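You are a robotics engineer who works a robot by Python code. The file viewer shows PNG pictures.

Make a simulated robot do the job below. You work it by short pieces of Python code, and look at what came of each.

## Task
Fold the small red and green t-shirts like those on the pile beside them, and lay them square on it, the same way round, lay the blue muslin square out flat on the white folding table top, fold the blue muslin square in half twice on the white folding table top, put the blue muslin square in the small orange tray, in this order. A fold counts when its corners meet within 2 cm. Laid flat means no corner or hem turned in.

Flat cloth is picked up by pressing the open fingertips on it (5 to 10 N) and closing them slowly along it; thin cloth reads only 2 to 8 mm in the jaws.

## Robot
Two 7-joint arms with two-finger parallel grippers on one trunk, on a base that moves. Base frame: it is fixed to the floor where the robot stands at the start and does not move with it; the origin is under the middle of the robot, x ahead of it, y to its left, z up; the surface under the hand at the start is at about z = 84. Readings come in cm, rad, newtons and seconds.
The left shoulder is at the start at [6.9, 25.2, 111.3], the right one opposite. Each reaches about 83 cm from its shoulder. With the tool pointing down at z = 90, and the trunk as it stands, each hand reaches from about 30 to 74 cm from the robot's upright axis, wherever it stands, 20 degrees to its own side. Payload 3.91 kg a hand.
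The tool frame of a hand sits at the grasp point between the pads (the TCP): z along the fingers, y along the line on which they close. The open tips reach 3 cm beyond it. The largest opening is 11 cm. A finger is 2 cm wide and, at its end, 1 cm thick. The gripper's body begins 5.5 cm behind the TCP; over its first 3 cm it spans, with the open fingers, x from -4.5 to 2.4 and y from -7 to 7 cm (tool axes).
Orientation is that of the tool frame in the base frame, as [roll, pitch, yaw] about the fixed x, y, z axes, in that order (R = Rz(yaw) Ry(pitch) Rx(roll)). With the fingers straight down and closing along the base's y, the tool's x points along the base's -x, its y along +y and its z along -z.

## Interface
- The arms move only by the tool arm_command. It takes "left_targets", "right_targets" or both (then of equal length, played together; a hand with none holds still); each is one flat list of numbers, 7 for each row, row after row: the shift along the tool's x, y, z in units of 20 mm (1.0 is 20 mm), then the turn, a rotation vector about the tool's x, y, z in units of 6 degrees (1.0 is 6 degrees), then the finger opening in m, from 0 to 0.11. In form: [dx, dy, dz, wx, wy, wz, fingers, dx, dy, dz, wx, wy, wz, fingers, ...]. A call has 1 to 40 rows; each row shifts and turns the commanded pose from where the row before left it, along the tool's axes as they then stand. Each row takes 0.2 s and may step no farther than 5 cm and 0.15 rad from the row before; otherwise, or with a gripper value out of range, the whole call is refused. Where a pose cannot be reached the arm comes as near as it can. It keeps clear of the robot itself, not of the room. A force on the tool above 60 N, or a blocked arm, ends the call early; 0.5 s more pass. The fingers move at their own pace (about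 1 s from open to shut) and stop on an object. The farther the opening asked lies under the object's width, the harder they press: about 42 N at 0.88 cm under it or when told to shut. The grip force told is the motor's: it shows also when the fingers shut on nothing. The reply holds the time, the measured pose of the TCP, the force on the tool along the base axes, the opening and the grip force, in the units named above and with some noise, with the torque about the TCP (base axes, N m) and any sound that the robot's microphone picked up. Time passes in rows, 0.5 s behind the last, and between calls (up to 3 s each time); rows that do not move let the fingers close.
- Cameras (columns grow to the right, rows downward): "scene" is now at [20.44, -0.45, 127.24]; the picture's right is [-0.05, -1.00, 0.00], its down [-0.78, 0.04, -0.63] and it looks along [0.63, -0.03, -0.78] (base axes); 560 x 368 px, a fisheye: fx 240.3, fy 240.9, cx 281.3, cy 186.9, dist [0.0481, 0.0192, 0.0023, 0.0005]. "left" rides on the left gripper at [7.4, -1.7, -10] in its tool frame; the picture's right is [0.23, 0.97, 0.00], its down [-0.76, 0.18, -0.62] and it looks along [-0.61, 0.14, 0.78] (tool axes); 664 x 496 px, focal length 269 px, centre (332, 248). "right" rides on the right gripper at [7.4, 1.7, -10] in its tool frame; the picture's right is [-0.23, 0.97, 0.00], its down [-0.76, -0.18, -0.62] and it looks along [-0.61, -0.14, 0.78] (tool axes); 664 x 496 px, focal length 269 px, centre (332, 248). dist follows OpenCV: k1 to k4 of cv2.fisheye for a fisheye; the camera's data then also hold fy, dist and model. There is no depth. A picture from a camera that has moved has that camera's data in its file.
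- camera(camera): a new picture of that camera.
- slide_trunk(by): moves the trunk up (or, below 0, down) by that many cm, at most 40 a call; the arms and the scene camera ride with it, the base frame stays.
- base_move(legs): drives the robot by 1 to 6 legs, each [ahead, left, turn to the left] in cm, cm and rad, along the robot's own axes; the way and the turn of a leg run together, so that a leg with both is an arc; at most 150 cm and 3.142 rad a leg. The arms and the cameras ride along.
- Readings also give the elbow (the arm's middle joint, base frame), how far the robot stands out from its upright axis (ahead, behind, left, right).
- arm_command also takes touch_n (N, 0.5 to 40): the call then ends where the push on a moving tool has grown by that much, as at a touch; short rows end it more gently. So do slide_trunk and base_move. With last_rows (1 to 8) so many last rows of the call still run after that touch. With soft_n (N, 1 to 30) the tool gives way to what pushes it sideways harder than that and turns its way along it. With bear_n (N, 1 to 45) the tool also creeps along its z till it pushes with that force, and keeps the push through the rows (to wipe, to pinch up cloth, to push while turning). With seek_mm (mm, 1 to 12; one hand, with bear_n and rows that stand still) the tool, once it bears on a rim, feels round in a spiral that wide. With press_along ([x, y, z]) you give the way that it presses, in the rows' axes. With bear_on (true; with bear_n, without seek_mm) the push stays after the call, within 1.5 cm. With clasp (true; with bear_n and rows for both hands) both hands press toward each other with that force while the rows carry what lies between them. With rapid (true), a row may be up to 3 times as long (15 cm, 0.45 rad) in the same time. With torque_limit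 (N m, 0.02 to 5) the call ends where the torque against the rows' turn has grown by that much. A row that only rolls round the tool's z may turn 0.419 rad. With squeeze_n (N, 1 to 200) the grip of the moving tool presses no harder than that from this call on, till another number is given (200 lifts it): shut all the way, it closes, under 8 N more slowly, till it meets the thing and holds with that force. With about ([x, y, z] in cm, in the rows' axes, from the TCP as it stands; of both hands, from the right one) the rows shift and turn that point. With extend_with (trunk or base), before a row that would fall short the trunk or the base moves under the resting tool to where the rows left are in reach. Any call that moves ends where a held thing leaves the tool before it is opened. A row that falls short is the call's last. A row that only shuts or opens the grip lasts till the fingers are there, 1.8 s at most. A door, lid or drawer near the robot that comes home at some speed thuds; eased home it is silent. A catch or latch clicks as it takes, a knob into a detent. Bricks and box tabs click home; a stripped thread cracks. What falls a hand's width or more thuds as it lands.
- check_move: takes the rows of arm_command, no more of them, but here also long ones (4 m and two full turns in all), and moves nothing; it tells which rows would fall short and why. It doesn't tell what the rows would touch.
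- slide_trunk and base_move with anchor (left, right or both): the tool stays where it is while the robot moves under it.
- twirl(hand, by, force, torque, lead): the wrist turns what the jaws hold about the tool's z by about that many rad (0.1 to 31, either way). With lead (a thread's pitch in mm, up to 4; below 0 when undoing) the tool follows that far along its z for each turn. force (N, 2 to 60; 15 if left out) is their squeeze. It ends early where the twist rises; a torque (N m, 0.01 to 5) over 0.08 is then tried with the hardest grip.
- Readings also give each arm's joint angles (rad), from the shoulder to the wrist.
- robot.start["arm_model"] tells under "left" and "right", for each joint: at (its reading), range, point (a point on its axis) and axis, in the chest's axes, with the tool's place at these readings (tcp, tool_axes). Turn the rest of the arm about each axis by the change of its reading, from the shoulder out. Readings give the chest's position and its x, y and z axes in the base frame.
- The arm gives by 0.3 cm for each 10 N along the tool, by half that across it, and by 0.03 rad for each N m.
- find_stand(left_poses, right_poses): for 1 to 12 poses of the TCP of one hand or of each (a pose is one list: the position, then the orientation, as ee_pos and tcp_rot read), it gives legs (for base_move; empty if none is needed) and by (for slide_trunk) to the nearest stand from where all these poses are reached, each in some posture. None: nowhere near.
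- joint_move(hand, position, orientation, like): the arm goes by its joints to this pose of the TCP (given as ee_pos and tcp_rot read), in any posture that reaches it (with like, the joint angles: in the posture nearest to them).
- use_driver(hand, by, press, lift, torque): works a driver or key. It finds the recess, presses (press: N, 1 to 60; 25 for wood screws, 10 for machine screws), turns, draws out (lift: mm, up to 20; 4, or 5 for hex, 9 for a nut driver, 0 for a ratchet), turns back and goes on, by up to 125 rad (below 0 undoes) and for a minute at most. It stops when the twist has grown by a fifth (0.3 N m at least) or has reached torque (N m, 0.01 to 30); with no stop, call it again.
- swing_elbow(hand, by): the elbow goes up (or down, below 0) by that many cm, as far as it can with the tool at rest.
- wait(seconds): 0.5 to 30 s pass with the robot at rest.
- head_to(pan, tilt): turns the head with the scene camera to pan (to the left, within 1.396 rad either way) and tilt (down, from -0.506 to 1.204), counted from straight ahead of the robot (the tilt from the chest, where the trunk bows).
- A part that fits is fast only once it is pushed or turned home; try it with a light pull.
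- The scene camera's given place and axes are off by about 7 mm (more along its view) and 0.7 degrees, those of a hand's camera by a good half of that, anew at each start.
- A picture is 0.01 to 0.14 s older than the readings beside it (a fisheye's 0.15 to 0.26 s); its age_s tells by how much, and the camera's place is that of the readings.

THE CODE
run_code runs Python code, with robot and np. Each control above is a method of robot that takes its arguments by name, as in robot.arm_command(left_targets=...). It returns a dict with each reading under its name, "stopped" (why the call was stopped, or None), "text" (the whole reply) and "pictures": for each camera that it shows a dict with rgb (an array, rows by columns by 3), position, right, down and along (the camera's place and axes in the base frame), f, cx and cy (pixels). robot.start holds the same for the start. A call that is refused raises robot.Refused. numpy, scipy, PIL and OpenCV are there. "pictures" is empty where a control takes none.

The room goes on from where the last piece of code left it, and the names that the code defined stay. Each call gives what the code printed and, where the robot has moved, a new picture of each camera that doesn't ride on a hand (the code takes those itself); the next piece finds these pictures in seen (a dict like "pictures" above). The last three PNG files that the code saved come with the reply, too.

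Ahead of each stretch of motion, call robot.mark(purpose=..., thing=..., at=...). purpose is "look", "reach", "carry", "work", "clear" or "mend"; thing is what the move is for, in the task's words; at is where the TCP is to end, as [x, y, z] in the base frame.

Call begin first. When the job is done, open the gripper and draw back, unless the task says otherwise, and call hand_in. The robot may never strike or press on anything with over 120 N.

Request:
begin()

```text
The code runs in /workdir/runs/start0.
time: 0.0
left_ee_pos: [30.55, 19.44, 112.3]
left_tcp_rot: [3.136, 0.003, 3.136]
left_force: [0.0, 0.0, 0.0]
left_moment: [0.0, 0.0, 0.0]
left_opening: 11.0
left_grasp_force: 0.0
left_joint angles: [0.223, 2.393, 0.904, 2.307, 2.445, -1.354, 1.127]
left_elbow: [15.79, 46.09, 135.71]
right_ee_pos: [41.97, -10.13, 107.5]
right_tcp_rot: [-3.14, -0.007, 3.135]
right_force: [0.0, 0.0, 0.0]
right_moment: [0.0, 0.0, 0.0]
right_opening: 11.0
right_grasp_force: 0.0
right_joint angles: [2.421, 0.541, -1.501, 1.937, -1.194, 1.693, -1.705]
right_elbow: [34.99, -39.8, 121.7]
trunk travel left (down, up): [-37.7, 13.7]
robot x, y, heading: [0.16, -0.12, 0.001]
stands out: [47.0, 30.0, 54.0, 46.0]
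chest position: [5.1, -0.01, 112.24]
chest axes: [[0.8763, 0.0, -0.4818], [0.0, 1.0, 0.0], [0.4818, 0.0, 0.8763]]
head pan, tilt: [-0.054, 0.888]
at 0 s; pictures: scene
```

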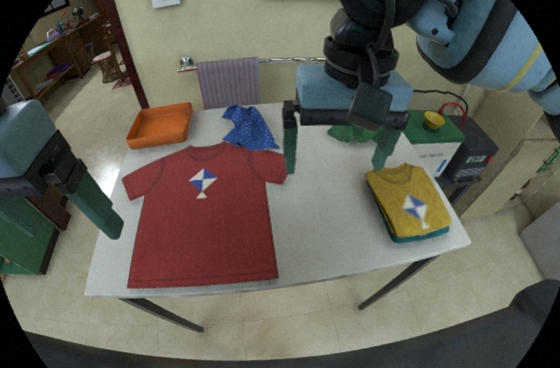

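```python
import numpy as np, cv2, json
from PIL import Image
print(robot.start.keys())
def save(p,name,scale=1):
    im=Image.fromarray(p['rgb'])
    if scale!=1: im=im.resize((int(im.width*scale),int(im.height*scale)),Image.LANCZOS)
    im.save(name)
P={}
for c in ['scene','left','right']:
    r=robot.camera(camera=c)
    P[c]=r['pictures'][c]
    print({k:v for k,v in P[c].items() if k!='rgb'})
save(P['scene'],'scene.png',3);save(P['left'],'left.png',1.6);save(P['right'],'right.png',1.6)
print(robot.start['arm_model'])
print(r.keys())
```

```text
dict_keys(['stopped', 'text', 'time', 'left_ee_pos', 'left_tcp_rot', 'left_force', 'left_moment', 'left_opening', 'left_grasp_force', 'left_joint angles', 'left_elbow', 'right_ee_pos', 'right_tcp_rot', 'right_force', 'right_moment', 'right_opening', 'right_grasp_force', 'right_joint angles', 'right_elbow', 'trunk travel left (down, up)', 'robot x, y, heading', 'stands out', 'chest position', 'chest axes', 'head pan, tilt', 'pictures', 'arm_model'])
{'position': array([ 20.44,  -0.45, 127.24]), 'right': array([-0.0549, -0.9985,  0.    ]), 'down': array([-0.7754,  0.0426, -0.63  ]), 'along': array([ 0.6291, -0.0346, -0.7766]), 'f': 240.3, 'cx': 281.3, 'cy': 186.9, 'fy': 240.9, 'dist': array([0.0481, 0.0192, 0.0023, 0.0005]), 'model': 'fisheye', 'age_s': 0.185}
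{'position': array([ 23.03,  17.72, 122.37]), 'right': array([-0.2221,  0.975 ,  0.0052]), 'down': array([0.761 , 0.17  , 0.6261]), 'along': array([ 0.6095,  0.143 , -0.7797]), 'f': 269.4, 'cx': 332.0, 'cy': 248.0, 'age_s': 0.086}
{'position': array([ 34.69,  -8.22, 117.53]), 'right': array([ 0.2336,  0.9723, -0.0029]), 'down': array([ 0.7652, -0.182 ,  0.6175]), 'along': array([ 0.5998, -0.1463, -0.7867]), 'f': 269.4, 'cx': 332.0, 'cy': 248.0, 'age_s': 0.093}
{'left': {'at': [0.22323, 2.3932, 0.90443, 2.30698, 2.44608, -1.35455, 1.12818], 'range': [[-1.15192, 2.96706], [-0.40143, 2.56563], [-2.56563, 2.56563], [0.03491, 2.51327], [-2.86234, 2.86234], [-2.00713, 2.00713], [-3.00197, 3.00197]], 'point': [[2.0, 18.2, 0.0], [2.0, 25.2, 0.0], [0.38, 31.99, 7.13], [-1.95, 46.12, 25.76], [3.27, 37.79, 28.75], [13.04, 19.32, 28.92], [15.71, 19.36, 24.11]], 'axis': [[0.0, -1.0, 0.0], [0.9752, 0.0, 0.2214], [0.1622, -0.6805, -0.7145], [0.8597, 0.4529, -0.2362], [-0.4679, 0.8838, -0.0082], [-0.7914, -0.4231, -0.4413], [-0.4847, -0.0058, 0.8747]], 'slides': [False, False, False, False, False, False, False], 'tcp': [22.25, 19.43, 12.3], 'tool_axes': [[-0.8747, 0.0057, -0.4847], [0.0022, 1.0, 0.0078], [0.4847, 0.0058, -0.8747]]}, 'right': {'at': [2.42164, 0.54158, -1.50081, 1.93766, -1.19381, 1.69314, -1.70484], 'range': [[-1.15192, 2.96706], [-0.40143, 2.56563], [-2.56563, 2.56563], [0.03491, 2.51327], [-2.86234, 2.86234], [-2.00713, 2.00713], [-3.00197, 3.00197]], 'point': [[2.0, -18.2, 0.0], [2.0, -25.2, 0.0], [7.64, -30.35, 6.43], [21.66, -39.79, 22.74], [24.19, -30.65, 26.71], [25.55, -10.12, 30.31], [28.16, -10.12, 25.48]], 'axis': [[0.0, -1.0, 0.0], [0.7518, 0.0, -0.6594], [0.5651, -0.5154, 0.6442], [-0.7737, -0.0599, 0.6307], [0.0648, 0.9828, 0.1728], [-0.8708, 0.1402, -0.4712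], [0.4758, -0.0009, -0.8796]], 'slides': [False, False, False, False, False, False, False], 'tcp': [34.58, -10.14, 13.6], 'tool_axes': [[-0.8795, 0.0066, -0.4758], [0.0063, 1.0, 0.0024], [0.4758, -0.0009, -0.8796]]}}
dict_keys(['stopped', 'text', 'taken', 'pictures'])
at 0 s; pictures: scene.png, left.png, right.png
```

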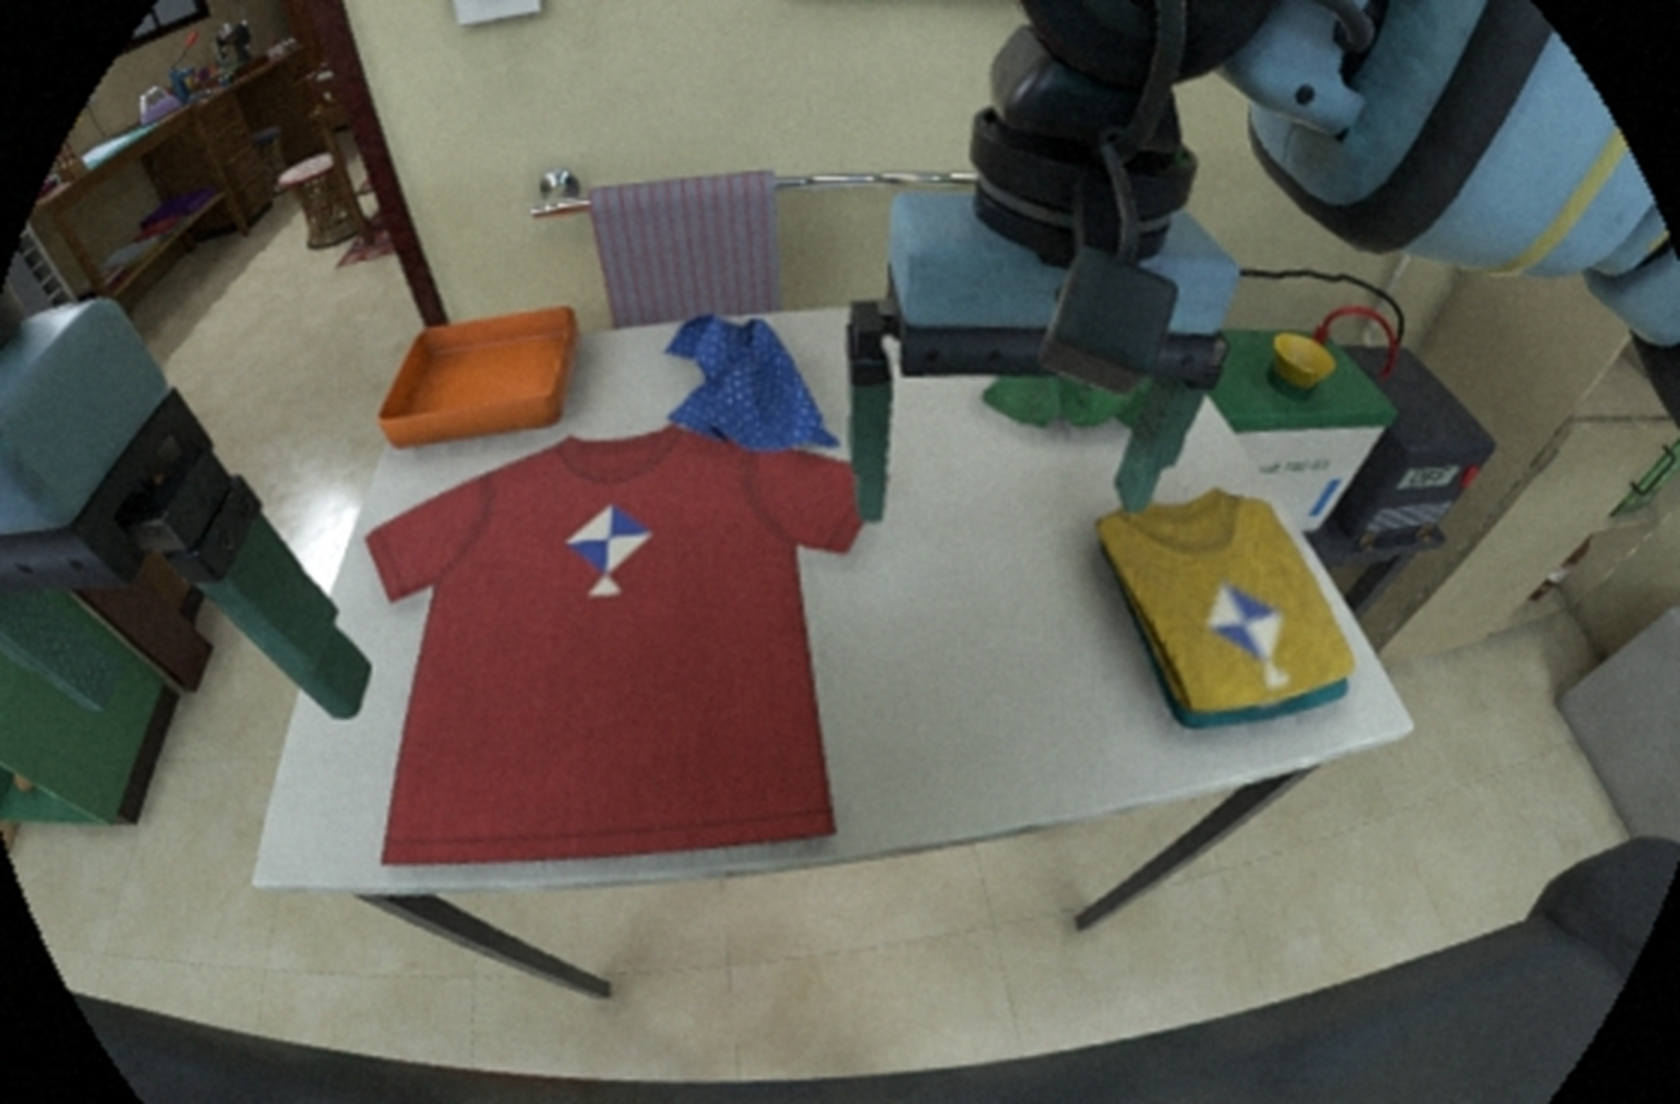

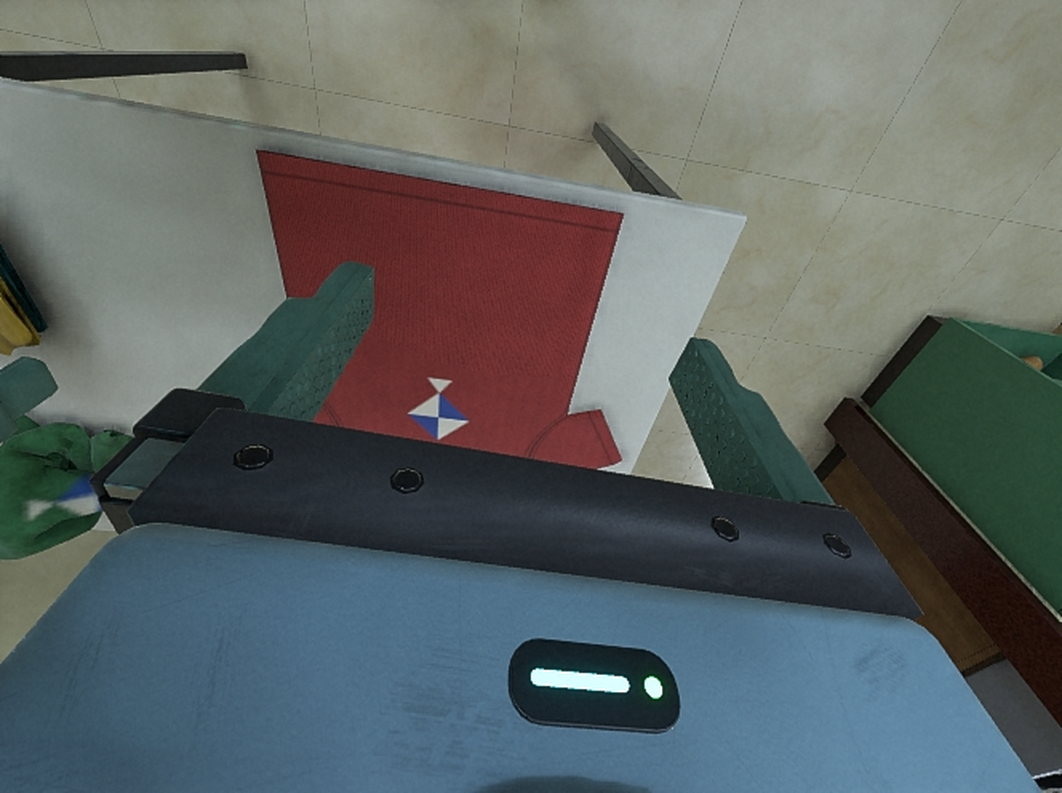

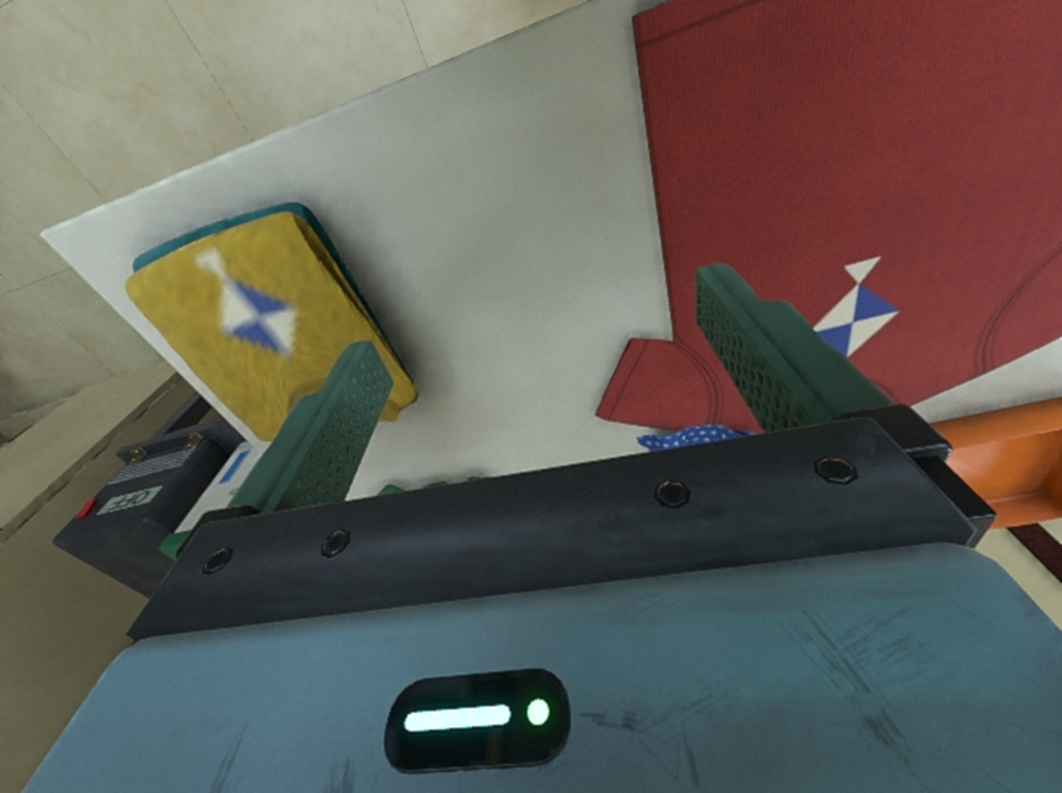

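```python
lib = r'''
import numpy as np, cv2
from PIL import Image, ImageDraw
from scipy.spatial.transform import Rotation as Rot
def proj(p,X):
    X=np.asarray(X,float); d=X-np.asarray(p['position'])
    x=d@np.asarray(p['right']); y=d@np.asarray(p['down']); z=d@np.asarray(p['along'])
    if p.get('model')=='fisheye':
        r=np.sqrt(x*x+y*y)+1e-9; th=np.arctan2(r,z); k=p['dist']
        thd=th*(1+k[0]*th**2+k[1]*th**4+k[2]*th**6+k[3]*th**8)
        return np.stack([p['cx']+p['f']*thd*x/r,p['cy']+p['fy']*thd*y/r],-1)
    z=np.where(z>1e-3,z,1e-3)
    return np.stack([p['cx']+p['f']*x/z,p['cy']+p['f']*y/z],-1)
def ray(p,u,v):
    if p.get('model')=='fisheye':
        a=(u-p['cx'])/p['f']; b=(v-p['cy'])/p['fy']; thd=np.hypot(a,b)+1e-12; k=p['dist']; th=thd
        for i in range(30):
            f=th*(1+k[0]*th**2+k[1]*th**4+k[2]*th**6+k[3]*th**8)-thd
            df=1+3*k[0]*th**2+5*k[1]*th**4+7*k[2]*th**6+9*k[3]*th**8
            th-=f/df
        c=np.array([np.sin(th)*a/thd,np.sin(th)*b/thd,np.cos(th)])
    else:
        c=np.array([(u-p['cx'])/p['f'],(v-p['cy'])/p['f'],1.]); c/=np.linalg.norm(c)
    return c[0]*np.asarray(p['right'])+c[1]*np.asarray(p['down'])+c[2]*np.asarray(p['along'])
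def onz(p,u,v,z):
    d=ray(p,u,v); o=np.asarray(p['position']); return o+d*(z-o[2])/d[2]
def tri(obs):
    A=np.zeros((3,3));b=np.zeros(3)
    for p,u,v in obs:
        d=ray(p,u,v);M=np.eye(3)-np.outer(d,d);A+=M;b+=M@np.asarray(p['position'])
    X=np.linalg.solve(A,b)
    return X,[float(np.linalg.norm(np.cross(X-p['position'],ray(p,u,v)))) for p,u,v in obs]
def ortho(p,z,xr=(25,100),yr=(-65,50),s=12,name=None,grid=5,marks=(),gain=1.0):
    H=int((xr[1]-xr[0])*s);W=int((yr[1]-yr[0])*s)
    xs=xr[1]-(np.arange(H)+.5)/s; ys=yr[1]-(np.arange(W)+.5)/s
    X=np.stack([np.repeat(xs[:,None],W,1),np.repeat(ys[None],H,0),np.full((H,W),z)],-1)
    uv=proj(p,X).astype(np.float32)
    im=cv2.remap(p['rgb'],uv[...,0],uv[...,1],cv2.INTER_CUBIC)
    if gain!=1: im=np.clip(im*gain,0,255).astype(np.uint8)
    if name is None: return im
    I=Image.fromarray(im);D=ImageDraw.Draw(I,'RGBA')
    if grid:
        for x in np.arange(np.ceil(xr[0]/grid)*grid,xr[1],grid):
            r=(xr[1]-x)*s;D.line([(0,r),(W,r)],fill=(0,255,255,55));D.text((2,r-11),'%g'%x,fill=(255,255,0,255))
        for y in np.arange(np.ceil(yr[0]/grid)*grid,yr[1],grid):
            c=(yr[1]-y)*s;D.line([(c,0),(c,H)],fill=(0,255,255,55));D.text((c+2,2),'%g'%y,fill=(255,255,0,255))
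    for m in marks:
        c=(yr[1]-m[1])*s;r=(xr[1]-m[0])*s;D.ellipse([c-3,r-3,c+3,r+3],outline=(255,0,255,255),width=2)
    I.save(name);return im
def save(p,name,scale=1,crop=None,gain=1.0):
    a=p['rgb']
    if gain!=1: a=np.clip(a*gain,0,255).astype(np.uint8)
    im=Image.fromarray(a)
    if crop: im=im.crop(crop)
    if scale!=1: im=im.resize((int(im.width*scale),int(im.height*scale)),Image.LANCZOS)
    im.save(name)
'''
open('lib.py','w').write(lib); exec(lib)
P0=dict(P)
ortho(P['scene'],84,name='o_scene.png');ortho(P['left'],84,name='o_left.png');ortho(P['right'],84,name='o_right.png')
S,L,R=P['scene'],P['left'],P['right']
print('hem R',tri([(S,835/3,833/3),(L,257/1.6,150/1.6),(R,632/1.6,16/1.6)]))
print('hem L',tri([(S,383/3,864/3),(L,624/1.6,213/1.6)]))
print('table NL',tri([(S,254/3,884/3),(L,746/1.6,216/1.6)]))
print('table NR',tri([(S,1413/3,727/3),(R,40/1.6,234/1.6)]))
print('sleeve R',tri([(S,847/3,553/3),(R,631/1.6,338/1.6)]))
print('logo top',tri([(S,611/3,504/3),(L,438/1.6,440/1.6)]))
```

```text
hem R (array([34.03974927, -1.48879815, 83.64028794]), [0.8598627381481425, 0.4263300631426459, 0.5811052592129485])
hem L (array([30.94928709, 27.2099939 , 86.96387476]), [0.10986131911339993, 0.1098172001140024])
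table NL (array([28.71394651, 36.28234123, 87.73246272]), [0.2958116465216037, 0.2957896539480322])
table NR (array([ 35.89987967, -43.58566245,  86.50687344]), [0.5456836121137206, 0.54564183682724])
sleeve R (array([59.28936696, -3.26632181, 79.48114276]), [0.6505416080132991, 0.6505433462174178])
logo top (array([58.21371415, 15.30620724, 88.29102139]), [0.25116862936397527, 0.2510919010351816])
at 0 s; pictures: o_scene.png, o_left.png, o_right.png
```

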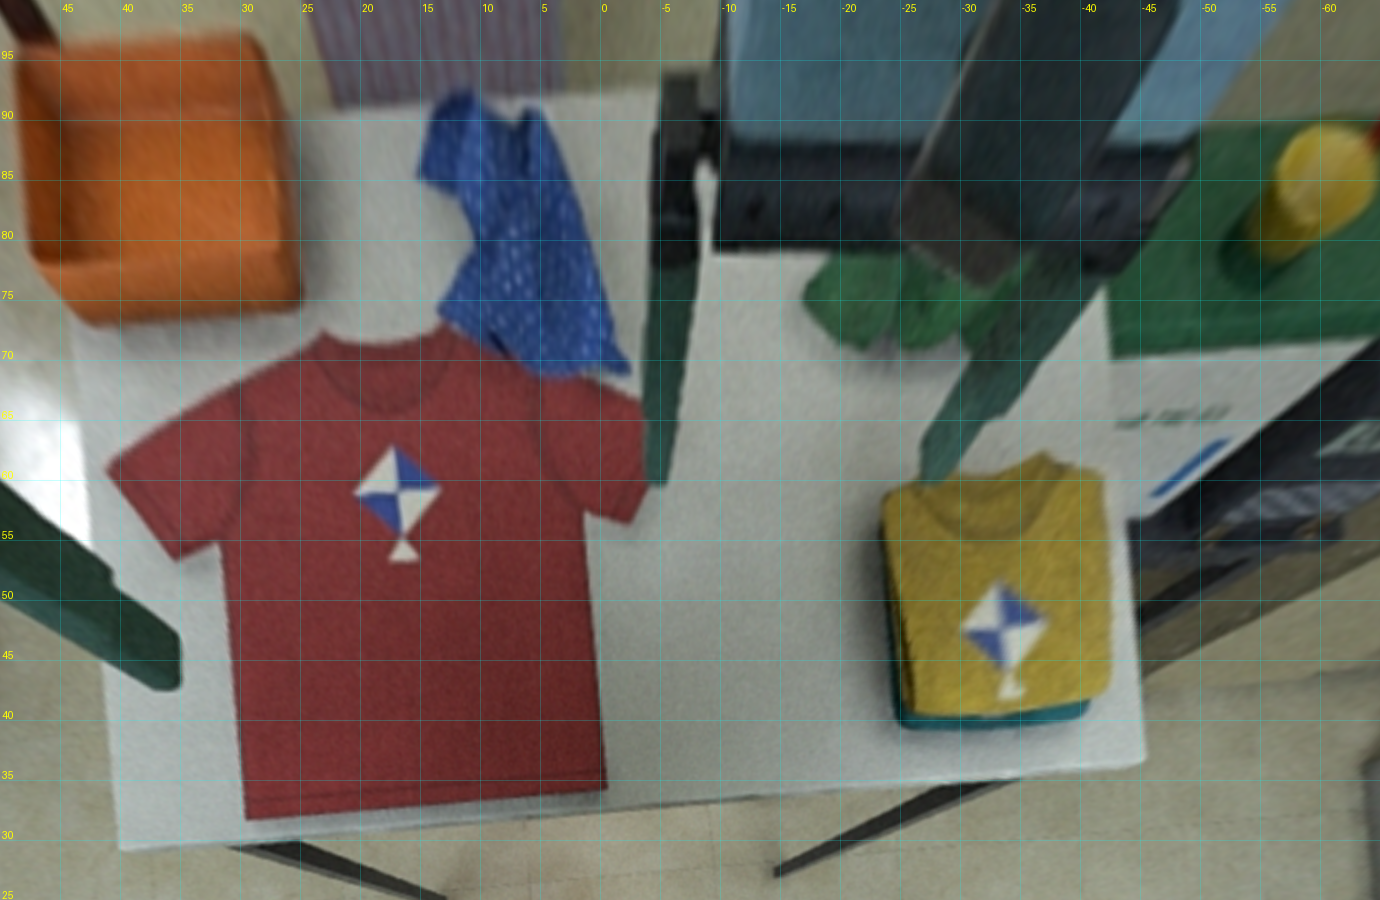

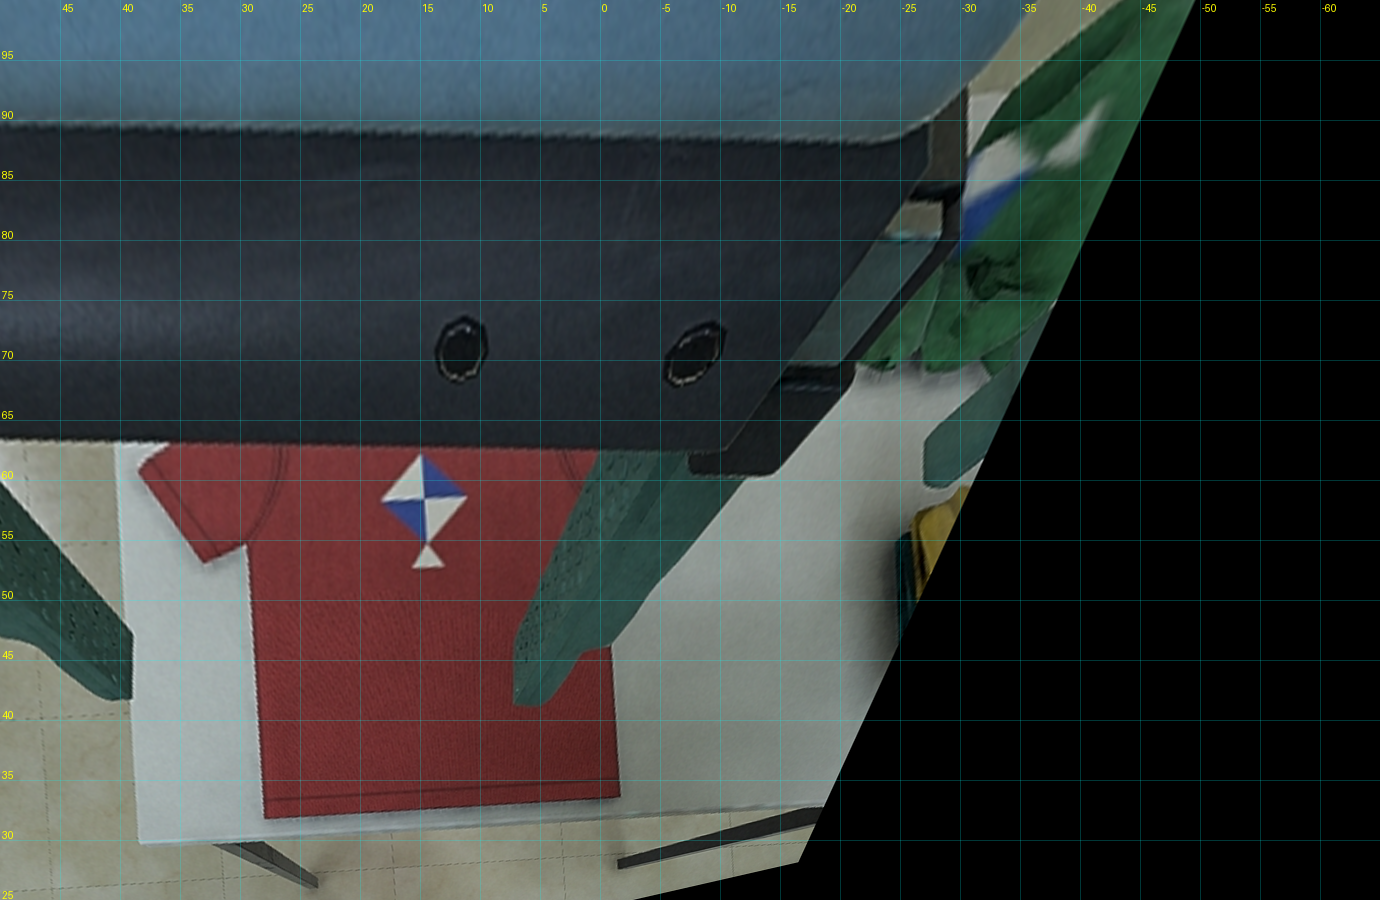

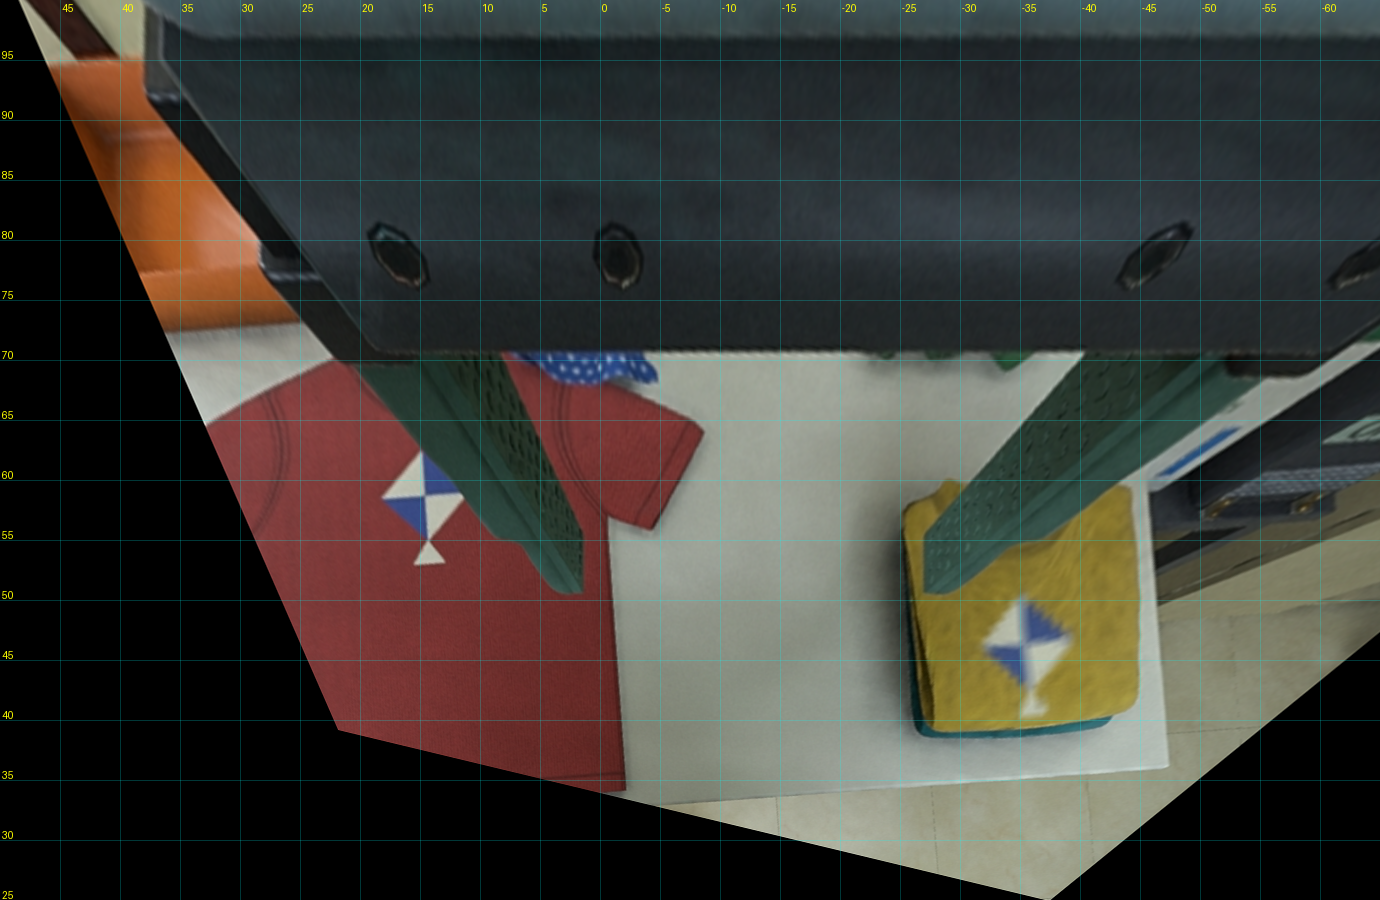

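```python
def avg(cam,n=6):
    ps=[robot.camera(camera=cam)['pictures'][cam] for i in range(n)]
    p=dict(ps[-1]); p['rgb']=np.mean([q['rgb'].astype(float) for q in ps],0).round().astype(np.uint8); return p
S0=avg('scene');R0=avg('right');L0=avg('left')
save(S0,'a.png',9,crop=(350,150,480,260),gain=1.2)
save(R0,'b.png',5,crop=(60,105,290,295),gain=1.3)
save(L0,'c.png',6,crop=(0,140,130,360),gain=1.3)
```

```text
at 0 s; pictures: a.png, b.png, c.png
```

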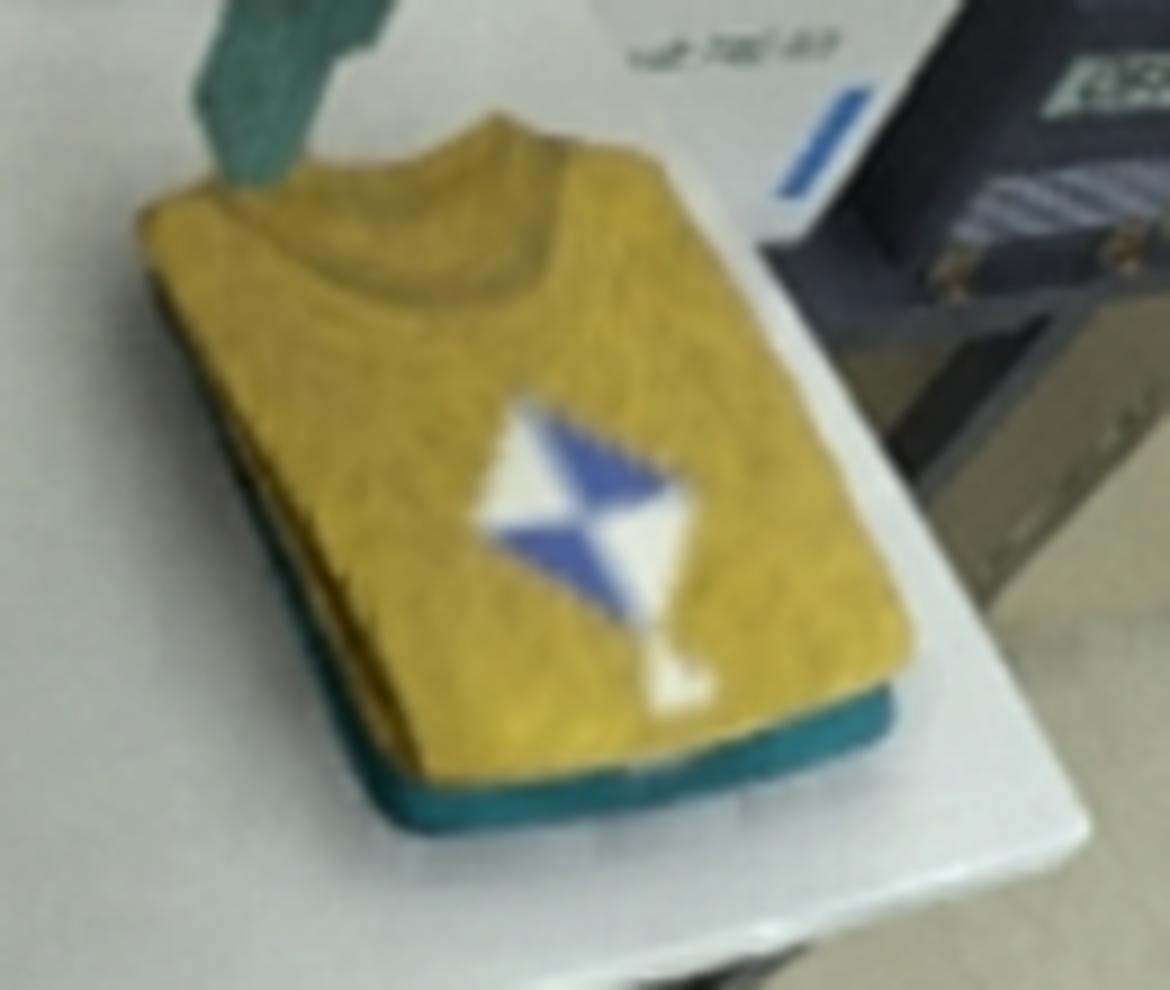

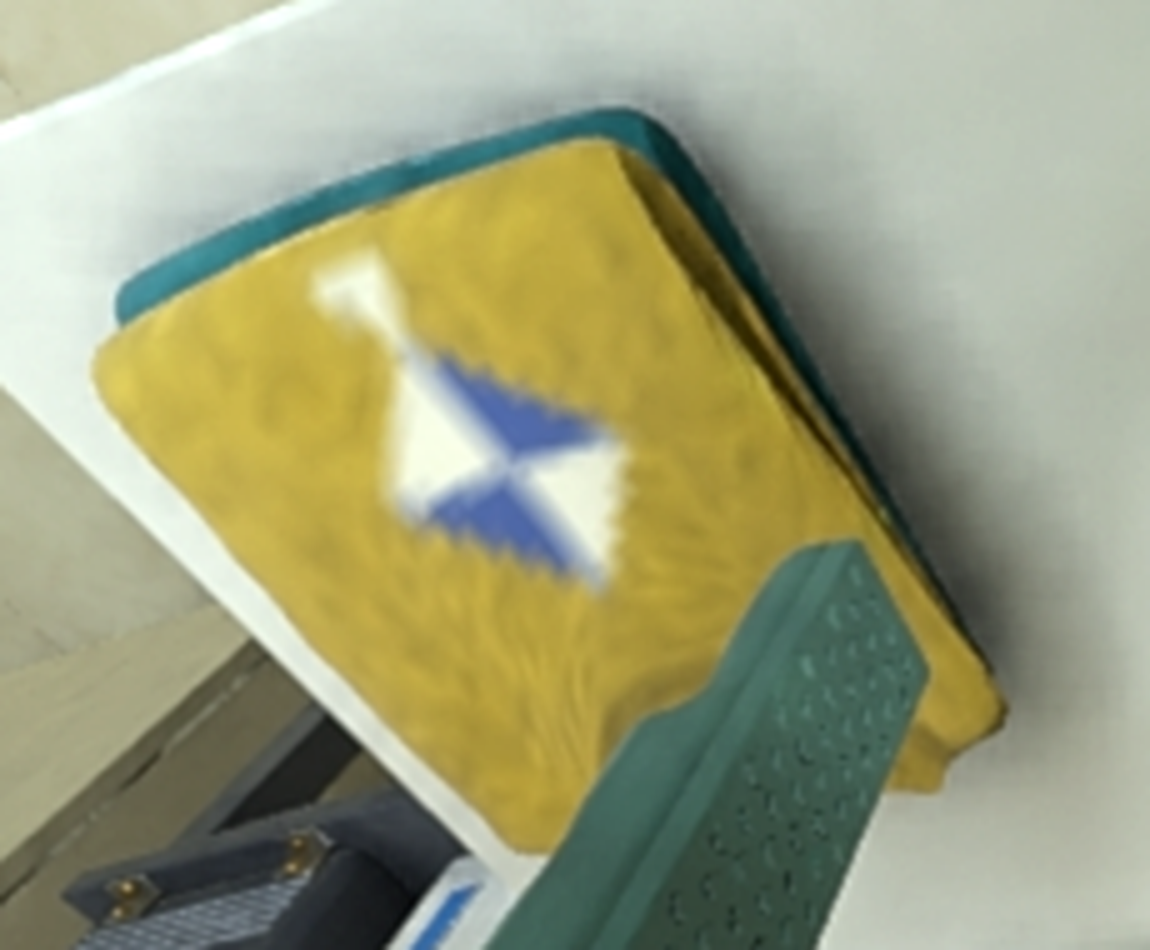

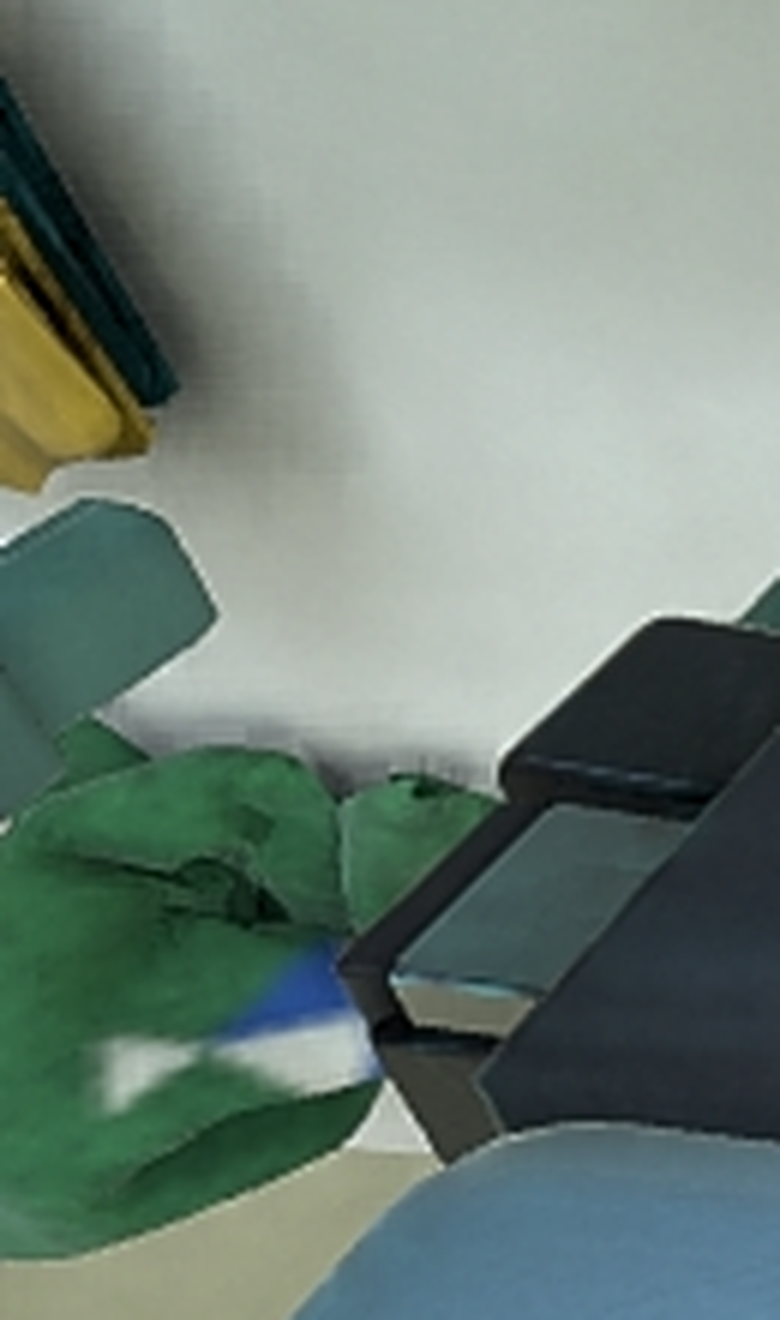

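```python
def sheet(items,name,half=12,sc=10,cols=6):
    # items: (pic,u,v,label) -> crops with crosshair
    n=len(items);rows=(n+cols-1)//cols;w=2*half*sc
    I=Image.new('RGB',(cols*w,rows*w))
    for i,(p,u,v,l) in enumerate(items):
        g=(np.arange(w)+.5)/sc-half
        mx,my=np.meshgrid(u+g,v+g)
        c=cv2.remap(p['rgb'],mx.astype(np.float32),my.astype(np.float32),cv2.INTER_CUBIC)
        im=Image.fromarray(c);D=ImageDraw.Draw(im)
        D.line([(w/2-8,w/2),(w/2+8,w/2)],fill=(0,255,0));D.line([(w/2,w/2-8),(w/2,w/2+8)],fill=(0,255,0));D.text((3,3),l,fill=(255,255,0))
        I.paste(im,((i%cols)*w,(i//cols)*w))
    I.save(name)
f3=lambda u,v:(u/3-.5,v/3-.5)
f16=lambda u,v:(u/1.6-.5,v/1.6-.5)
obs={
'hemR':{'S':f3(835,833),'L':f16(257,150),'R':f16(632,16)},
'hemL':{'S':f3(383,864),'L':f16(624,213)},
'tNL':{'S':f3(254,884),'L':f16(746,217)},
'tNR':{'S':f3(1413,727),'R':f16(40,234)},
'slRb':{'S':f3(847,553),'R':f16(631,338)},
'slLb':{'S':f3(391,602),'L':f16(601,409)},
'slLt':{'S':f3(366,540),'L':f16(622,461)},
'pitL':{'S':f3(433,586),'L':f16(569,414)},
'pitR':{'S':f3(798,545),'R':f16(671,341)},
'logo':{'S':f3(609,540),'L':f16(438,417),'R':f16(853,322)},
'ylogo':{'S':(350+586/9-.5,150+517/9-.5),'R':(60+510/5-.5,105+468/5-.5)},
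}
cams={'S':S0,'L':L0,'R':R0}
sheet([(cams[c],*uv,k+c) for k,o in obs.items() for c,uv in o.items()],'a.png')
```

```text
at 0 s; pictures: a.png
```

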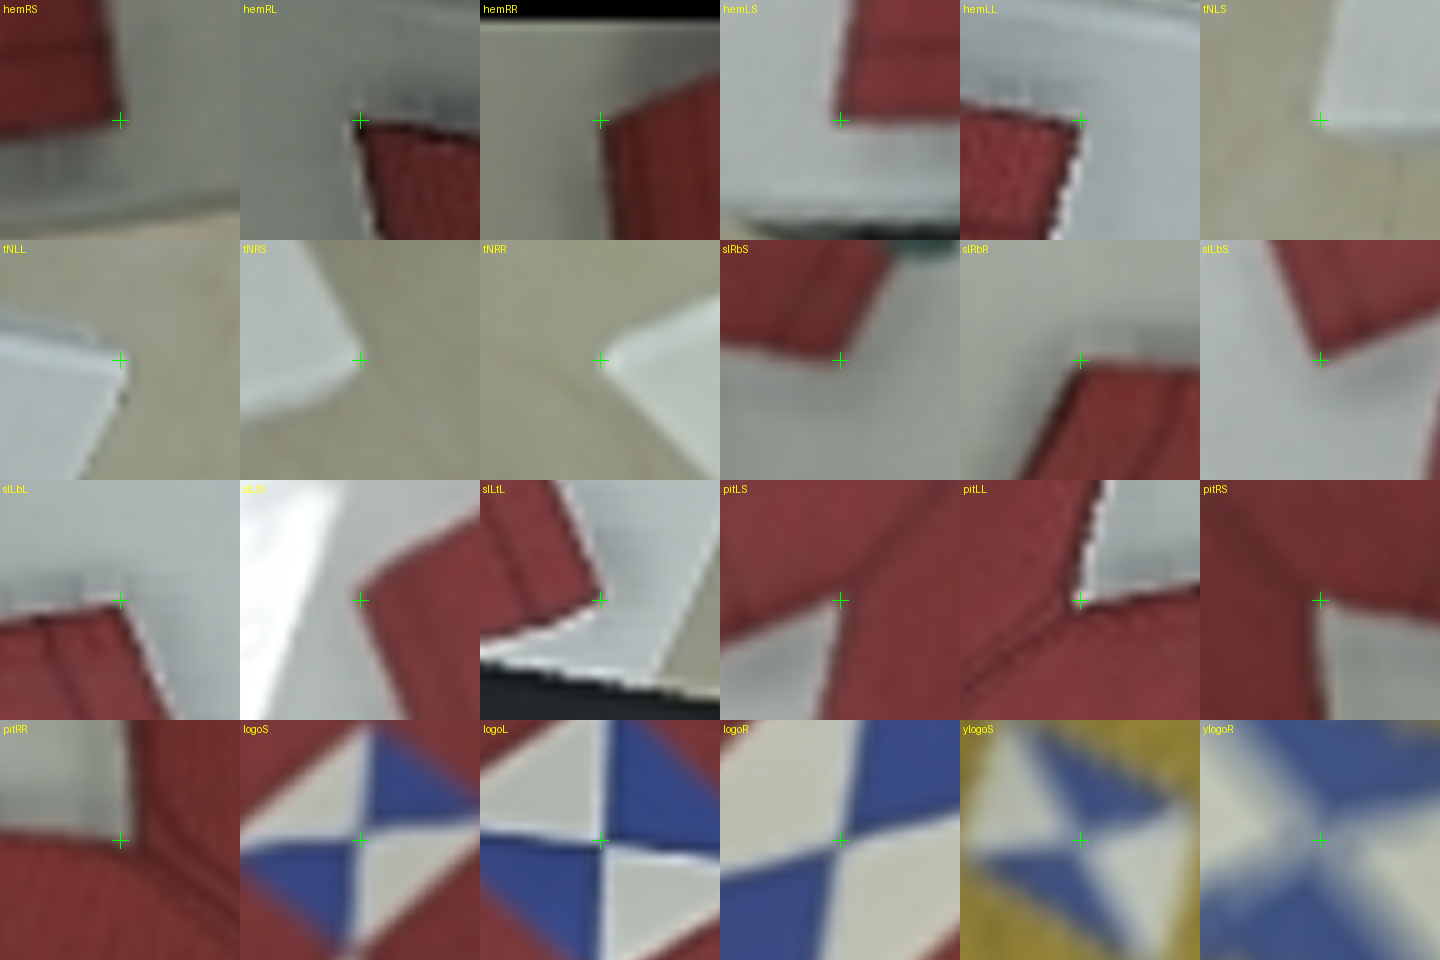

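```python
from scipy.optimize import least_squares
adj={('hemR','S'):(.2,.2),('hemR','L'):(-.3,0),('hemR','R'):(.1,.5),('hemL','S'):(-.5,0),('hemL','L'):(0,.3),('tNL','S'):(-.5,.8),('tNL','L'):(.8,.3),('tNR','S'):(.3,.3),('slRb','S'):(0,.8),('slRb','R'):(0,.5),('slLb','L'):(0,.5),('slLt','S'):(-.7,-.5),('pitL','L'):(0,.5),('pitR','S'):(-.3,.6),('pitR','R'):(1.2,.3),('logo','S'):(.2,0),('logo','L'):(.2,.5),('logo','R'):(0,.5)}
O=[(k,c,np.array(uv)+np.array(adj.get((k,c),(0,0)))) for k,o in obs.items() for c,uv in o.items()]
def corr(p,x):
    q=dict(p);M=np.array([p['right'],p['down'],p['along']]).T
    q['position']=np.asarray(p['position'])+M@x[:3]
    M2=M@Rot.from_rotvec(np.radians(x[3:6])).as_matrix()
    q['right'],q['down'],q['along']=M2.T
    return q
names=list(obs)
def unpack(x):
    C={c:x[6*i:6*i+6] for i,c in enumerate('SLR')}; zt=x[18]; pts={}
    for i,k in enumerate(names):
        z=zt if k[0]=='t' else (x[19] if k=='ylogo' else zt+.4)
        pts[k]=np.array([x[20+2*i],x[21+2*i],z])
    return C,zt,pts
def res(x):
    C,zt,pts=unpack(x);r=[]
    for k,c,uv in O: r+=list((proj(corr(cams[c],C[c]),pts[k])-uv)/0.5)
    r+=list(C['S']/np.array([.5,.5,.8,.6,.6,.6]))
    for c in 'LR': r+=list(C[c]/np.array([.35,.35,.4,.35,.35,.35]))
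    r.append((zt-84)/0.7)
    return np.array(r)
x0=np.zeros(20+2*len(names));x0[18]=84;x0[19]=88
for i,k in enumerate(names): x0[20+2*i:22+2*i]=onz(S0,*obs[k]['S'],84)[:2]
sol=least_squares(res,x0);C,zt,pts=unpack(sol.x)
np.set_printoptions(precision=2,suppress=True,linewidth=160)
print(C,zt);print(pts);print(sol.fun[:2*len(O)]*.5)
CAL={'scene':C['S'],'left':C['L'],'right':C['R']}
Sc=corr(S0,C['S']);Rc=corr(R0,C['R']);Lc=corr(L0,C['L'])
ortho(Sc,zt+.4,name='a.png',xr=(27,97),yr=(-52,46),s=15)
ortho(Sc,pts['ylogo'][2],name='b.png',xr=(33,63),yr=(-48,-18),s=25,grid=2)
ortho(Rc,pts['ylogo'][2],name='c.png',xr=(33,63),yr=(-48,-18),s=25,grid=2)
```

```text
{'S': array([ 0.44,  0.2 ,  0.14, -0.07,  1.21,  0.43]), 'L': array([-0.07,  0.23, -0.02,  0.11,  0.26, -0.52]), 'R': array([ 0.21, -0.11, -0.16,  0.12, -0.01,  0.23])} 83.61104576667637
{'hemR': array([33.97, -1.81, 84.01]), 'hemL': array([31.82, 27.93, 84.01]), 'tNL': array([29.68, 38.57, 83.61]), 'tNR': array([ 35.8 , -47.38,  83.61]), 'slRb': array([55.67, -4.06, 84.01]), 'slLb': array([53.14, 33.26, 84.01]), 'slLt': array([60.63, 38.78, 84.01]), 'pitL': array([54.7 , 29.79, 84.01]), 'pitR': array([56.83, -0.38, 84.01]), 'logo': array([58.62, 14.88, 84.01]), 'ylogo': array([ 44.89, -32.46,  87.22])}
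[ 0.04  0.   -0.18  0.09  0.13 -0.05 -0.11  0.47 -0.12  0.28  0.09 -0.38  0.08 -0.21  0.16 -0.04  0.06 -0.04 -0.31  0.08 -0.18  0.05  0.05  0.37 -0.03  0.28
  0.27 -0.35  0.24 -0.27 -0.21  0.05 -0.16  0.04  0.31 -0.09  0.18 -0.05  0.09 -0.24  0.27 -0.22 -0.11  0.01 -0.19  0.1  -0.09  0.07]
at 0 s; pictures: a.png, b.png, c.png
```

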